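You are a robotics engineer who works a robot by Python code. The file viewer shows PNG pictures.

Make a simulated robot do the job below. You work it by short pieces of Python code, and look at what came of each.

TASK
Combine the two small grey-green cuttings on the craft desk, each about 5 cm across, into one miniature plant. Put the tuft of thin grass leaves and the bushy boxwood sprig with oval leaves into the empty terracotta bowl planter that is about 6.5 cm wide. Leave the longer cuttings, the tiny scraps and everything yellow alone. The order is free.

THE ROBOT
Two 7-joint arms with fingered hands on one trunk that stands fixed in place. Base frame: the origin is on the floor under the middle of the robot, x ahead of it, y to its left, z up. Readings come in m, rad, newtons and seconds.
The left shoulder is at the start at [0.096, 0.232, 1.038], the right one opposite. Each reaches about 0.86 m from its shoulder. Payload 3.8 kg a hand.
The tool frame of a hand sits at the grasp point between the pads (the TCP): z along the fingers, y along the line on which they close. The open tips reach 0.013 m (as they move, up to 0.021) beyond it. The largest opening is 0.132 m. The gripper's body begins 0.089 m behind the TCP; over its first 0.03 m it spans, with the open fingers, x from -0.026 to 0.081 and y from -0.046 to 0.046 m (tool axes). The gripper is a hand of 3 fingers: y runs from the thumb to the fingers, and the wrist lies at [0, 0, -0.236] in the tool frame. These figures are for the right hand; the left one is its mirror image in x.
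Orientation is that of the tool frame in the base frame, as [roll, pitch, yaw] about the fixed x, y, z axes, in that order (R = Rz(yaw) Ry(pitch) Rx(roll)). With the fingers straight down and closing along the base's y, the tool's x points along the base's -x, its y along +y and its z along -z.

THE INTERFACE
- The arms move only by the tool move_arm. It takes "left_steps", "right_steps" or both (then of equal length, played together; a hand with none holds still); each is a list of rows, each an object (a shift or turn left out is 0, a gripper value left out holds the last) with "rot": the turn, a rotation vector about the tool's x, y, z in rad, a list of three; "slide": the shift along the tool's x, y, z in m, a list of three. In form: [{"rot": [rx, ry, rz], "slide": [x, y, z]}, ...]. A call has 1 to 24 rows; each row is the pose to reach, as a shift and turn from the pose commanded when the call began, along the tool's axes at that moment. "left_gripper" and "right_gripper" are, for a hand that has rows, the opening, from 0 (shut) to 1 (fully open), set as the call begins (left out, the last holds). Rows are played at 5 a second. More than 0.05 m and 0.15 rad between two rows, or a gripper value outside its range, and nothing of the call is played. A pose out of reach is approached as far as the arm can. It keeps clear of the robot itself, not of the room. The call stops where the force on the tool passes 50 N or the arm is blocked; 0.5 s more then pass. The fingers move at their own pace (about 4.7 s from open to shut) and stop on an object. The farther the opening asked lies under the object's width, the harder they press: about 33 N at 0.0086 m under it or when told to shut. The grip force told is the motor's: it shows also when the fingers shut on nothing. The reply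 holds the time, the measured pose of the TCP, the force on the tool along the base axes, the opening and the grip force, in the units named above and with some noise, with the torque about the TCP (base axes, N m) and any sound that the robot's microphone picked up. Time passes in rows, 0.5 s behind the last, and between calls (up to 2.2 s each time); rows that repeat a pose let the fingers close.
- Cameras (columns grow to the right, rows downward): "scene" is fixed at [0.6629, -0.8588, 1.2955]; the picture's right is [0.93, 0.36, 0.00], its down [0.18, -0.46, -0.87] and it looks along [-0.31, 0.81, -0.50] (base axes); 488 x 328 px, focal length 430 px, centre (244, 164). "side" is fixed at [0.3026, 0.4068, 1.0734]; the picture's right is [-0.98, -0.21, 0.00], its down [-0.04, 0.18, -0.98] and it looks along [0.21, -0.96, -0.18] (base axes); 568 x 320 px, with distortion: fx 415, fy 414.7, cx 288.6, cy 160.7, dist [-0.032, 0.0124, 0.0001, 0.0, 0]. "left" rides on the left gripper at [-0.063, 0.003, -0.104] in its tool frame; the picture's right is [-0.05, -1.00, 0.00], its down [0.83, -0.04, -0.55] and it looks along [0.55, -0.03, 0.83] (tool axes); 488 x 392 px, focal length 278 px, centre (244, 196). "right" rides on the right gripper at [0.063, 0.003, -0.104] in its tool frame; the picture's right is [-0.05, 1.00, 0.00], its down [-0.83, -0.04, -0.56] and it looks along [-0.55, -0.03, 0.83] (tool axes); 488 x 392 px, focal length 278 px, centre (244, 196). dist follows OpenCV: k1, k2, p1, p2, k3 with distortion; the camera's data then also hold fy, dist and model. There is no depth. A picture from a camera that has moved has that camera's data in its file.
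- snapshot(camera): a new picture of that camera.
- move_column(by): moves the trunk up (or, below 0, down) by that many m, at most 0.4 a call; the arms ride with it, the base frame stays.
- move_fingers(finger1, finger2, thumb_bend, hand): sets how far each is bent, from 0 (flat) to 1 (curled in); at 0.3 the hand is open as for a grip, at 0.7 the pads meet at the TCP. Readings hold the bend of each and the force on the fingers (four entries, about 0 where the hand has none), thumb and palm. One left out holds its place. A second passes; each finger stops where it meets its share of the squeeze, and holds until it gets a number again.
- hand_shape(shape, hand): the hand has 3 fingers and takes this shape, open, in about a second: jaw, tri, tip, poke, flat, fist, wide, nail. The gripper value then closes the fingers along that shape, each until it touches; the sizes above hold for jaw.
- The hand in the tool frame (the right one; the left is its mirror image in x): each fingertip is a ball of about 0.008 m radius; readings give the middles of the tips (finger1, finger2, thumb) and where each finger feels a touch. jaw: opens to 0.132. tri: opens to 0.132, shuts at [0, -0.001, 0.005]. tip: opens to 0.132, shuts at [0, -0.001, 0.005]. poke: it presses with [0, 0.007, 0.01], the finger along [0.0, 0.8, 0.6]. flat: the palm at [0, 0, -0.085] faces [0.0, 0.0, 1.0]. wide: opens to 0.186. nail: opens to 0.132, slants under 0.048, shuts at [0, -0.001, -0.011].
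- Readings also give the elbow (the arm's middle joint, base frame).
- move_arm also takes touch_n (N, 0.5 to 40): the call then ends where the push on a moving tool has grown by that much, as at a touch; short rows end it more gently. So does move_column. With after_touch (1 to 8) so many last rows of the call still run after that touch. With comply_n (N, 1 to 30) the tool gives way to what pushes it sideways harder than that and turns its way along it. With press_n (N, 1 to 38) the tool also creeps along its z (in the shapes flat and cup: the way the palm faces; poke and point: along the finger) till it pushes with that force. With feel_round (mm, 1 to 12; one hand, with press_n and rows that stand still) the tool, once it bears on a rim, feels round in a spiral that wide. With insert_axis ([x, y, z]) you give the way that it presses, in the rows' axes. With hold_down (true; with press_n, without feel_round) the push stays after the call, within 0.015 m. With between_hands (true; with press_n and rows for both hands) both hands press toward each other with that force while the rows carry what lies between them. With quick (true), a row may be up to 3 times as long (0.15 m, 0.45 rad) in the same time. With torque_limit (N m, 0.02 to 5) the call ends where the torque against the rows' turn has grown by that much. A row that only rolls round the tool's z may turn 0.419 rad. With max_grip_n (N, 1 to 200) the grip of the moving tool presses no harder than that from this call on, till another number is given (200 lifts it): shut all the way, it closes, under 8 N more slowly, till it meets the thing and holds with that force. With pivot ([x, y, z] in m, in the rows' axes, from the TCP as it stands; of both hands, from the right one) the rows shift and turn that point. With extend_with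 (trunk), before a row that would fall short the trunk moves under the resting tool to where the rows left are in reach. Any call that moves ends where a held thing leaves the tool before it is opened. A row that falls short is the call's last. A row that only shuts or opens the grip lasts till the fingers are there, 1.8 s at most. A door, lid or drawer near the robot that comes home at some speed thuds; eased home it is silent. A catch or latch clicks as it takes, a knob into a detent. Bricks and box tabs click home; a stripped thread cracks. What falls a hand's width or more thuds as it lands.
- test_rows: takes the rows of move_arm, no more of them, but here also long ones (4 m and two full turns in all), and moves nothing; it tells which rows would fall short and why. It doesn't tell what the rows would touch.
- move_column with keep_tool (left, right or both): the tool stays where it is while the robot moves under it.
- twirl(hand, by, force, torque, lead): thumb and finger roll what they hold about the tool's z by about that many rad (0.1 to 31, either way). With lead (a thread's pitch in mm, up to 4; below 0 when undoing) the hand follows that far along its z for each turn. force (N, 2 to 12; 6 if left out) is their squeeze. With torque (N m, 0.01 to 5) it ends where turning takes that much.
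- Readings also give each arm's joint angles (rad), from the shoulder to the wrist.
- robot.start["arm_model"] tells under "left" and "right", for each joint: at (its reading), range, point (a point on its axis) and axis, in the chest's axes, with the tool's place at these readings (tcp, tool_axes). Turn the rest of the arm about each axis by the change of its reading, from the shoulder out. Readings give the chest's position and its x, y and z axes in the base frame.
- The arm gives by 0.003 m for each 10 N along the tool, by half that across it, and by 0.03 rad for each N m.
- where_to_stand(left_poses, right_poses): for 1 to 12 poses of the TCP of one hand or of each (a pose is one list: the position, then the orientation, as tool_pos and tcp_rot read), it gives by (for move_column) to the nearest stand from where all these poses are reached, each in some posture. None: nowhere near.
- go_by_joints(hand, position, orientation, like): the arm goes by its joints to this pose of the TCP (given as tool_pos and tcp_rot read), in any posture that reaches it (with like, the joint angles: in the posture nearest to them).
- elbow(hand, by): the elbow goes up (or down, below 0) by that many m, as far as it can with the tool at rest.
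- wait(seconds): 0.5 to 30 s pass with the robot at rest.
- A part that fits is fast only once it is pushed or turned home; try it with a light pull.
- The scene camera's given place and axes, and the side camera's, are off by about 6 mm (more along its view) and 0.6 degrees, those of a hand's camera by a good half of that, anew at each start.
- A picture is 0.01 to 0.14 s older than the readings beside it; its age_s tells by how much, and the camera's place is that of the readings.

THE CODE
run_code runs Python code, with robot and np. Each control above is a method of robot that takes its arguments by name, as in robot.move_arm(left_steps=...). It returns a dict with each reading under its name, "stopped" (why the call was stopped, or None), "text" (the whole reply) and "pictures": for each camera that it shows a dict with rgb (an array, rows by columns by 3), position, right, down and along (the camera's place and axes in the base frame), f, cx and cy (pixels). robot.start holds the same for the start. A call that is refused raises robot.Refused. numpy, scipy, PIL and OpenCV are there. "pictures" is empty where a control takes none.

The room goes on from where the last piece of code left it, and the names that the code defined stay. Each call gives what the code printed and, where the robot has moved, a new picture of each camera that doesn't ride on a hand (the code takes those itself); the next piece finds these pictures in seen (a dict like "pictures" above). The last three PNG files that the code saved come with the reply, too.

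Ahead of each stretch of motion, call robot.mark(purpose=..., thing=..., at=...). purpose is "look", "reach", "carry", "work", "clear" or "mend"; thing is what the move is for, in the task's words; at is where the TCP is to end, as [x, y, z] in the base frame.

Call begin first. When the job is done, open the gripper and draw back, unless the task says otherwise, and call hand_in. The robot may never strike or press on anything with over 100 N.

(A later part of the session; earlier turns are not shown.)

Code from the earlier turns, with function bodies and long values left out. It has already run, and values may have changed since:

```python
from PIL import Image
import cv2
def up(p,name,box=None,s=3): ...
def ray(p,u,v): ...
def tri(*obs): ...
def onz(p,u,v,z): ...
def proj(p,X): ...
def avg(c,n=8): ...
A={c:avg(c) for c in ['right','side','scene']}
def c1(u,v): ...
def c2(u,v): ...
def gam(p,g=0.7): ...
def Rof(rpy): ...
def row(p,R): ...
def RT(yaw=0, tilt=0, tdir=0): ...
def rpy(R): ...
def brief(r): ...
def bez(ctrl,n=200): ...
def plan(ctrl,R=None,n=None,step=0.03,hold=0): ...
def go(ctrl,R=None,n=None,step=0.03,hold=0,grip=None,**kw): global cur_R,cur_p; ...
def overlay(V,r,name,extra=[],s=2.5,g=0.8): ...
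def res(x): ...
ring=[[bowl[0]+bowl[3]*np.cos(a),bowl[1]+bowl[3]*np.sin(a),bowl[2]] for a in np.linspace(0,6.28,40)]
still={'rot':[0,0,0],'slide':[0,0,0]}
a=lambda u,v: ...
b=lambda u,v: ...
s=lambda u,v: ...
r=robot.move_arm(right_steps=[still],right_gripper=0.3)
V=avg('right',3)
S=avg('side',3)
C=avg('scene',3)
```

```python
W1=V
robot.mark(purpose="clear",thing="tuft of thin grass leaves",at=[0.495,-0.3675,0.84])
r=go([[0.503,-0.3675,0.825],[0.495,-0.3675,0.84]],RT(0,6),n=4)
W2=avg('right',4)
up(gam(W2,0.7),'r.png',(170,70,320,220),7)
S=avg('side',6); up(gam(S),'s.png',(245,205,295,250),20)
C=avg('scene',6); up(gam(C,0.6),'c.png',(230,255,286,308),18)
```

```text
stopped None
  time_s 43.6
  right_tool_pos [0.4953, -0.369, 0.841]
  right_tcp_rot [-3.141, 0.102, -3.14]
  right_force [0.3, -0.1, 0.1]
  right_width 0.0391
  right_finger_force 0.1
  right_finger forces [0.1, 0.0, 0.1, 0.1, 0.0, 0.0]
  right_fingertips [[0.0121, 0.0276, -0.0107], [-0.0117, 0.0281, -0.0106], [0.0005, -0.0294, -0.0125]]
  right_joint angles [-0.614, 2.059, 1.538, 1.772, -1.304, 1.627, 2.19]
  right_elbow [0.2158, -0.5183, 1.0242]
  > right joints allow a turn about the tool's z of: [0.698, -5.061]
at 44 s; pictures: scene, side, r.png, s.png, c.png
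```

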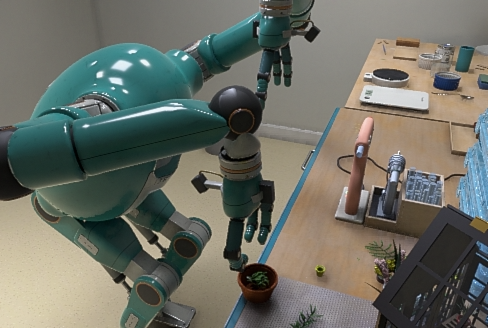

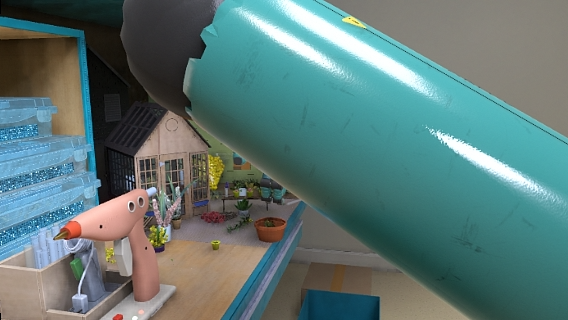

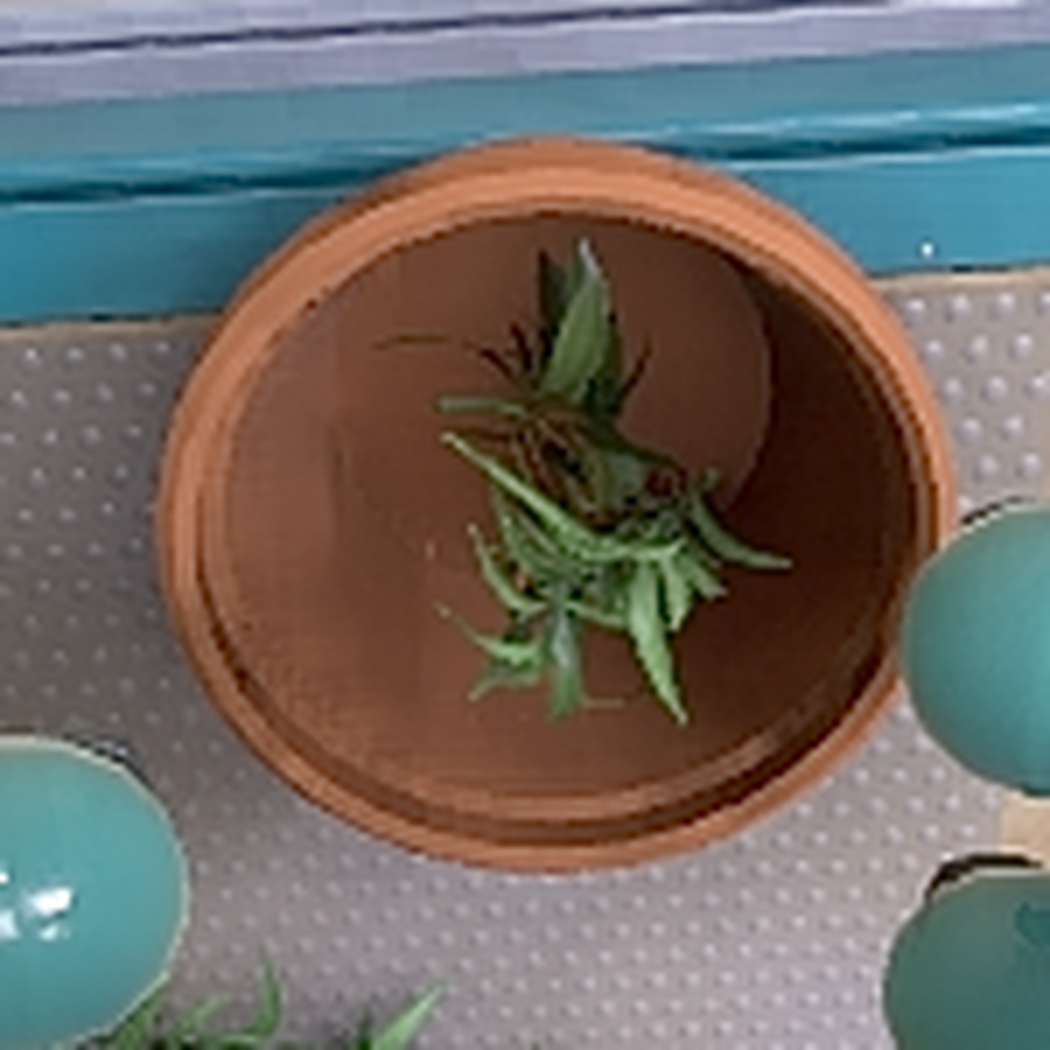

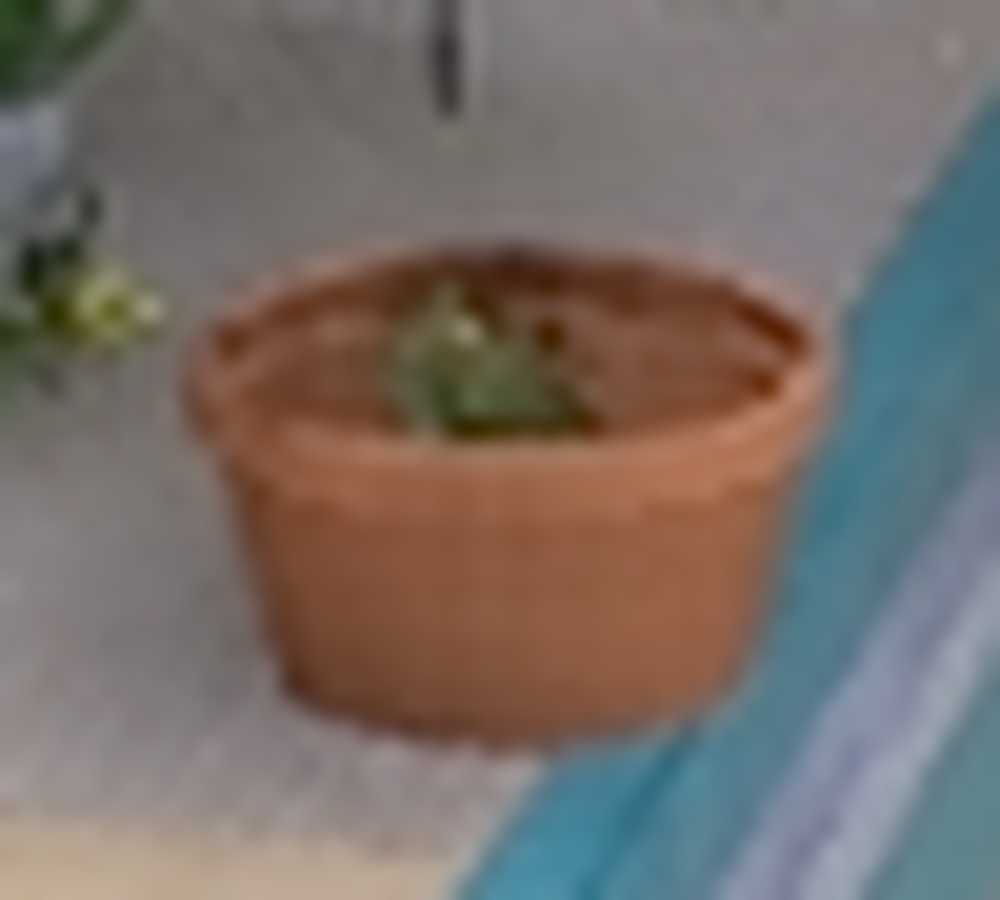

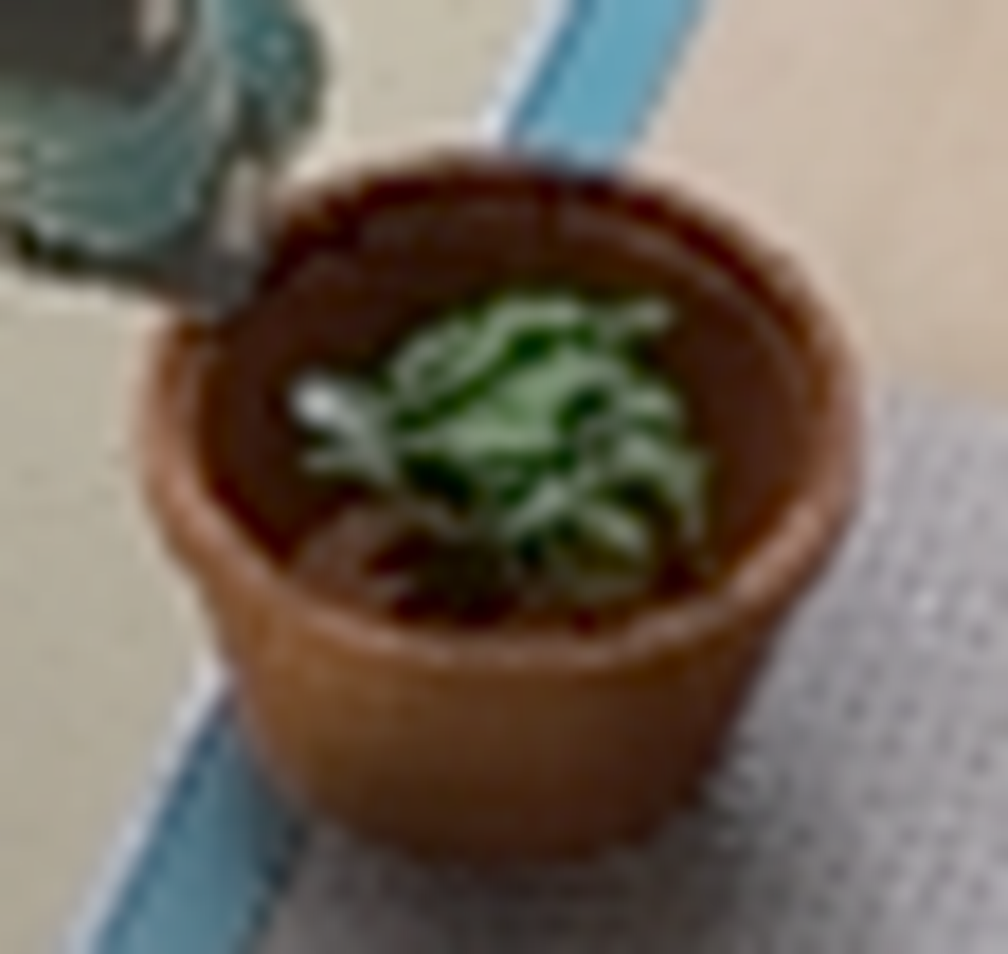

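```python
w2=lambda u,v:(W2,170+u/7,70+v/7); w1=lambda u,v:(W1,u/2.5,v/2.5)
for a_,b_ in [((561,390),(443,433)),((679,519),(685,722)),((716,444),(792,565)),((690,407),(712,475)),((566,468),(440,607)),((580,506),(473,697)),((615,516),(553,718)),((627,299),(585,240)),((561,378),(438,403))]:
    print(tri(w1(*a_),w2(*b_)))
sd=lambda u,v:(S,245+u/20,205+v/20); sc=lambda u,v:(C,230+u/18,255+v/18)
print('rim centre',tri(sd(510,350),sc(500,410)),'tuft centre',tri(sd(470,395),sc(565,440)))
```

```text
(array([ 0.4912, -0.3742,  0.7973]), [0.0003, 0.0003])
(array([ 0.5147, -0.3556,  0.8045]), [0.0001, 0.0001])
(array([ 0.5104, -0.3458,  0.7881]), [0.001, 0.001])
(array([ 0.4966, -0.3529,  0.7964]), [0.0002, 0.0002])
(array([ 0.5058, -0.3751,  0.7993]), [0.0001, 0.0001])
(array([ 0.515 , -0.3732,  0.799 ]), [0.0001, 0.0001])
(array([ 0.5161, -0.3666,  0.8011]), [0.0003, 0.0003])
(array([ 0.4806, -0.3624,  0.7871]), [0.0003, 0.0003])
(array([ 0.4875, -0.374 ,  0.7998]), [0.0001, 0.0001])
rim centre (array([ 0.5048, -0.3762,  0.7966]), [0.0045, 0.0045]) tuft centre (array([ 0.5092, -0.3736,  0.7923]), [0.0036, 0.0036])
at 44 s; pictures: none, as the robot has not moved
```

```python
def ortho(V,z,c=(0.505,-0.366),half=0.045,n=900):
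    g=np.linspace(-half,half,n); Y,X=np.meshgrid(c[1]+g,c[0]+g)
    d=np.stack([X,Y,np.full_like(X,z)],-1)-V['position']; zz=d@V['along']
    u=V['cx']+V['f']*(d@V['right'])/zz-0.5; v=V['cy']+V['f']*(d@V['down'])/zz-0.5
    return cv2.remap(np.array(gam(V,0.7)['rgb']),u.astype('f4'),v.astype('f4'),cv2.INTER_CUBIC)
o1=ortho(W1,0.795);o2=ortho(W2,0.795)
Image.fromarray(o1).save('o1.png');Image.fromarray(o2).save('o2.png')
g1=cv2.cvtColor(o1,cv2.COLOR_RGB2GRAY).astype('f4');g2=cv2.cvtColor(o2,cv2.COLOR_RGB2GRAY).astype('f4')
Image.fromarray(np.dstack([g1,g2,g2]).astype('u1')).save('o3.png')
print(W1['position'],W2['position'])
```

```text
[ 0.432  -0.367   0.8963] [ 0.4218 -0.3652  0.9367]
at 44 s; pictures: o1.png, o2.png, o3.png
```

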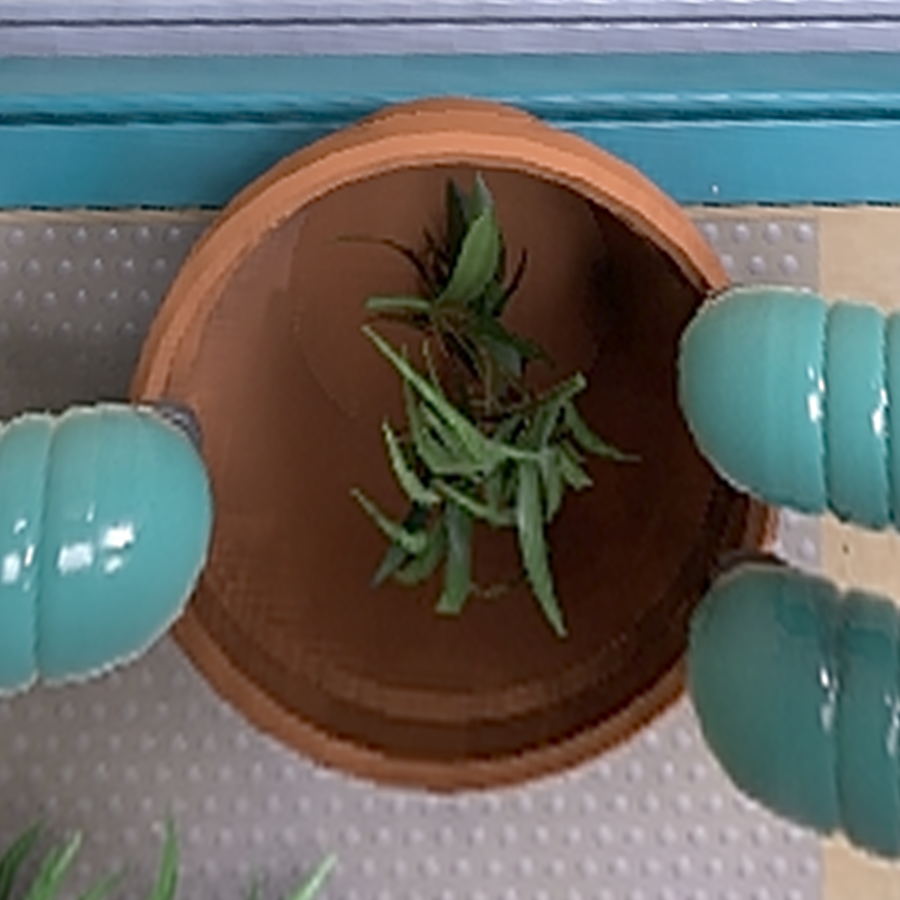

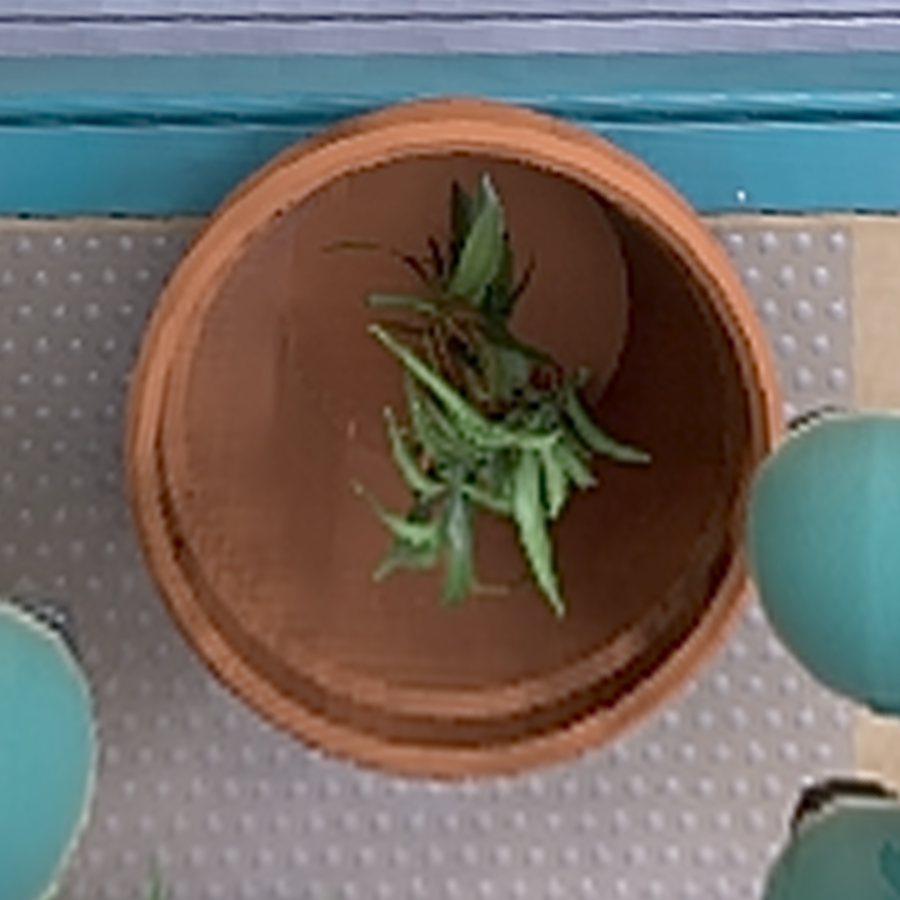

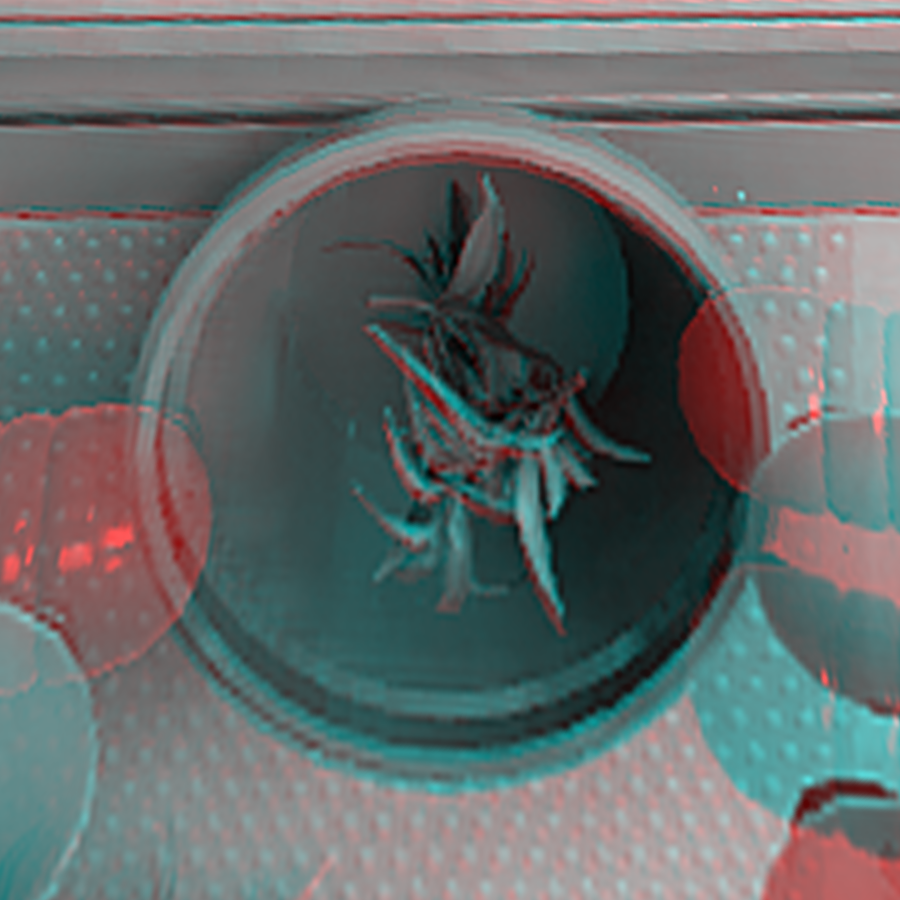

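```python
robot.mark(purpose="clear",thing="terracotta bowl planter",at=[0.41,-0.40,0.92])
r=go([[0.485,-0.37,0.90],[0.41,-0.40,0.92]],RT(0,6),n=12,grip=1.0)
W3=avg('right',4); up(gam(W3,0.8),'r.png',None,2.5)
S=avg('side',6); C=avg('scene',6)
def pair(a_,b_,box,s,name):
    ims=[np.array(Image.fromarray(gam(p)['rgb']).crop(box).resize(((box[2]-box[0])*s,(box[3]-box[1])*s),Image.LANCZOS)) for p in (a_,b_)]
    Image.fromarray(np.vstack(ims)).save(name)
pair(A['side'],S,(130,170,320,275),5,'s.png'); pair(A['scene'],C,(220,215,430,328),5,'c.png')
```

```text
stopped None
  time_s 46.3
  right_tool_pos [0.4102, -0.3991, 0.9189]
  right_tcp_rot [-3.141, 0.102, -3.14]
  right_force [-0.2, -0.8, 0.1]
  right_width 0.1314
  right_finger_force 0.1
  right_finger forces [0.0, 0.0, 0.0, 0.1, 0.1, 0.1]
  right_fingertips [[0.0119, 0.0741, 0.0048], [-0.0117, 0.074, 0.0043], [-0.0004, -0.0745, 0.0035]]
  right_joint angles [-0.398, 1.88, 1.634, 1.876, -1.197, 1.93, 2.211]
  right_elbow [0.1642, -0.5446, 1.0169]
  > right joints allow a turn about the tool's z of: [0.698, -5.061]
at 46 s; pictures: scene, side, r.png, s.png, c.png
```

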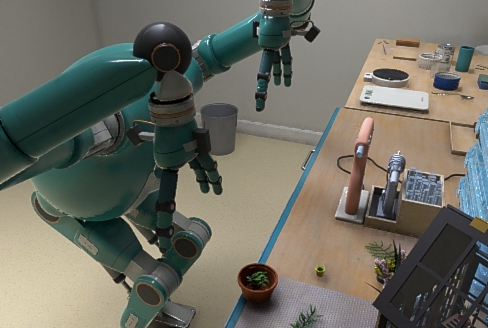

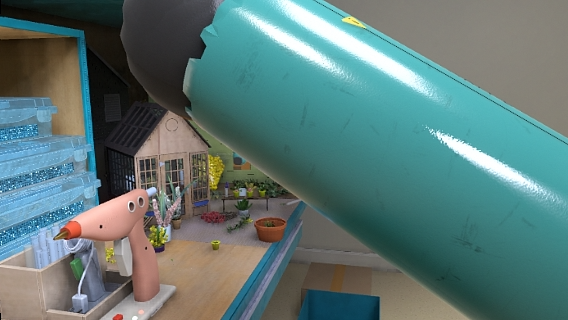

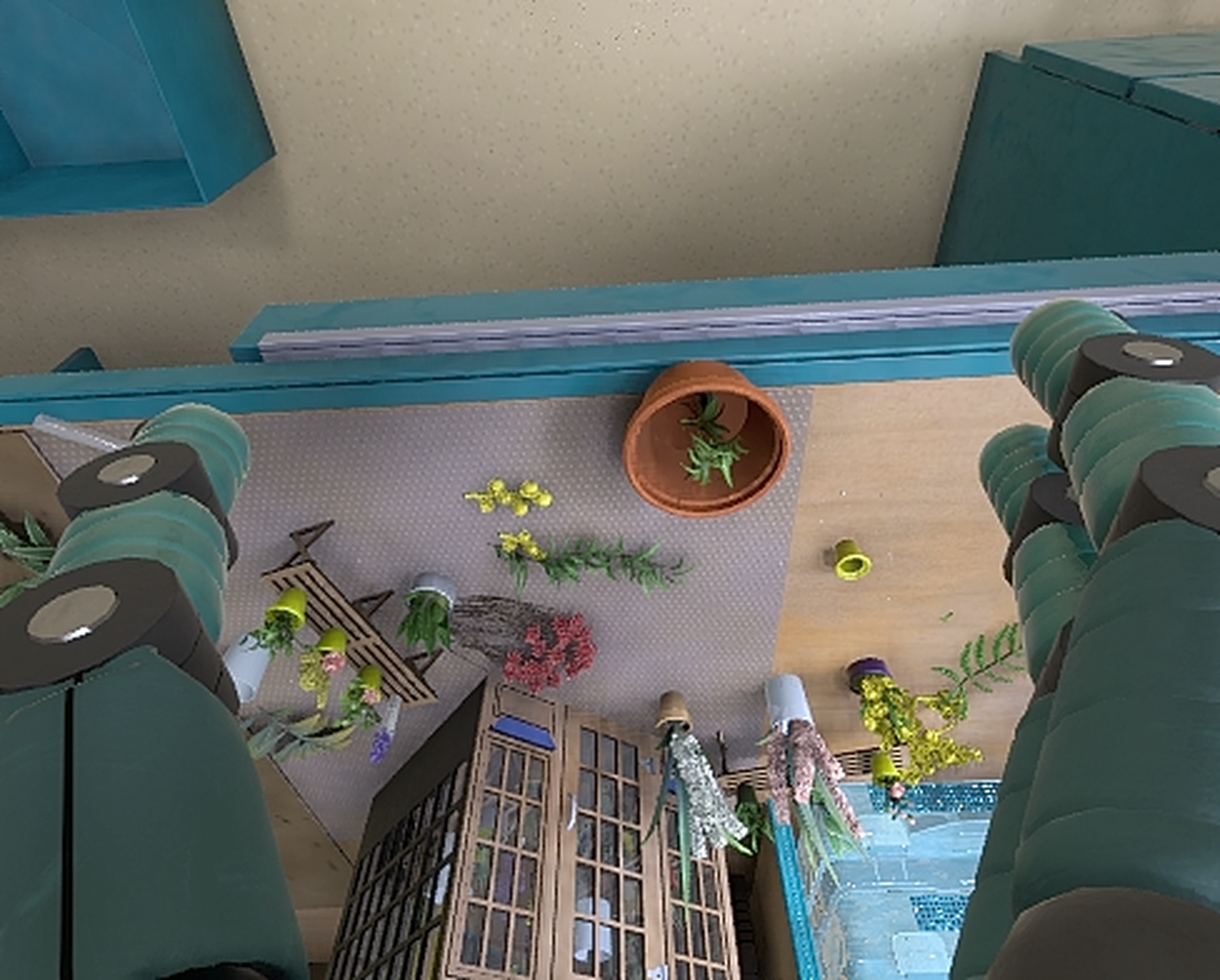

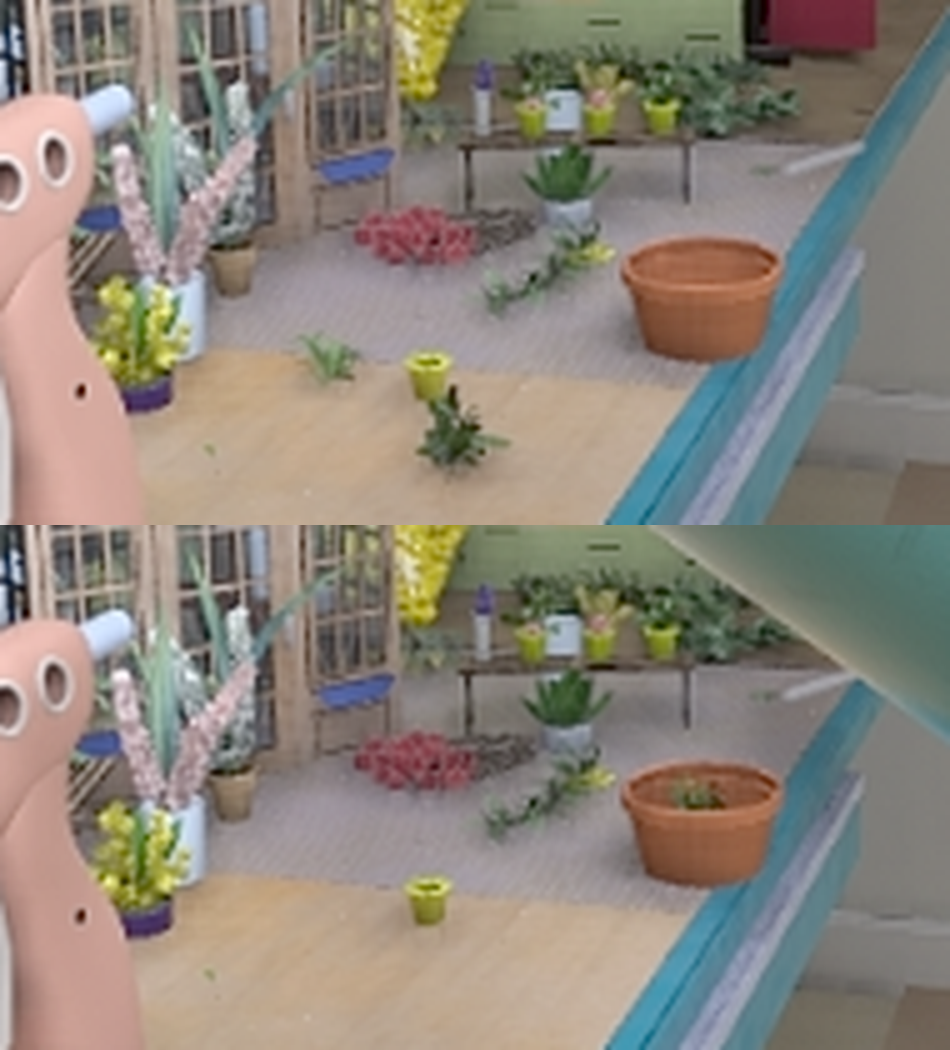

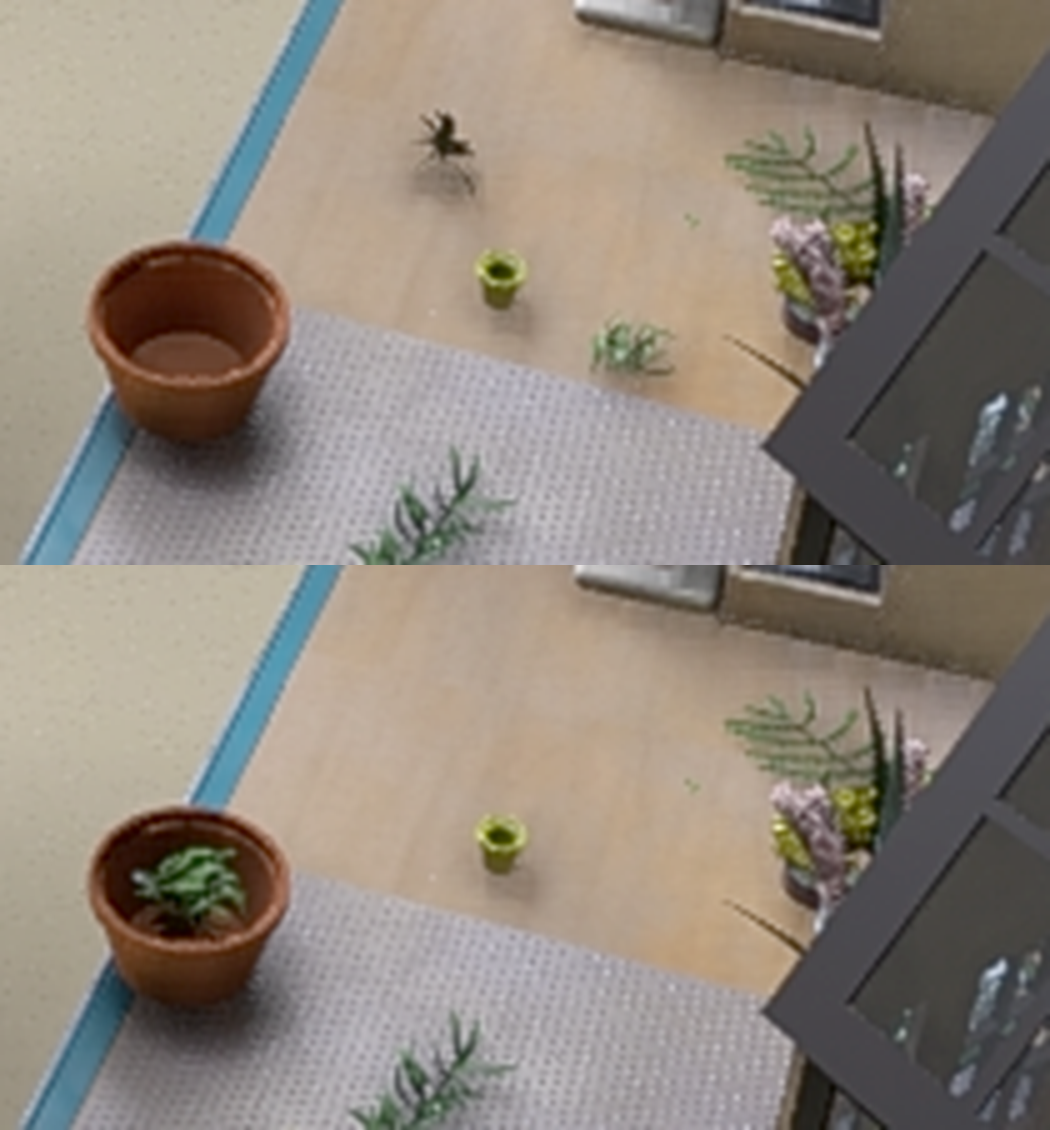

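Request:
hand_in()

```text
Handed in.
```

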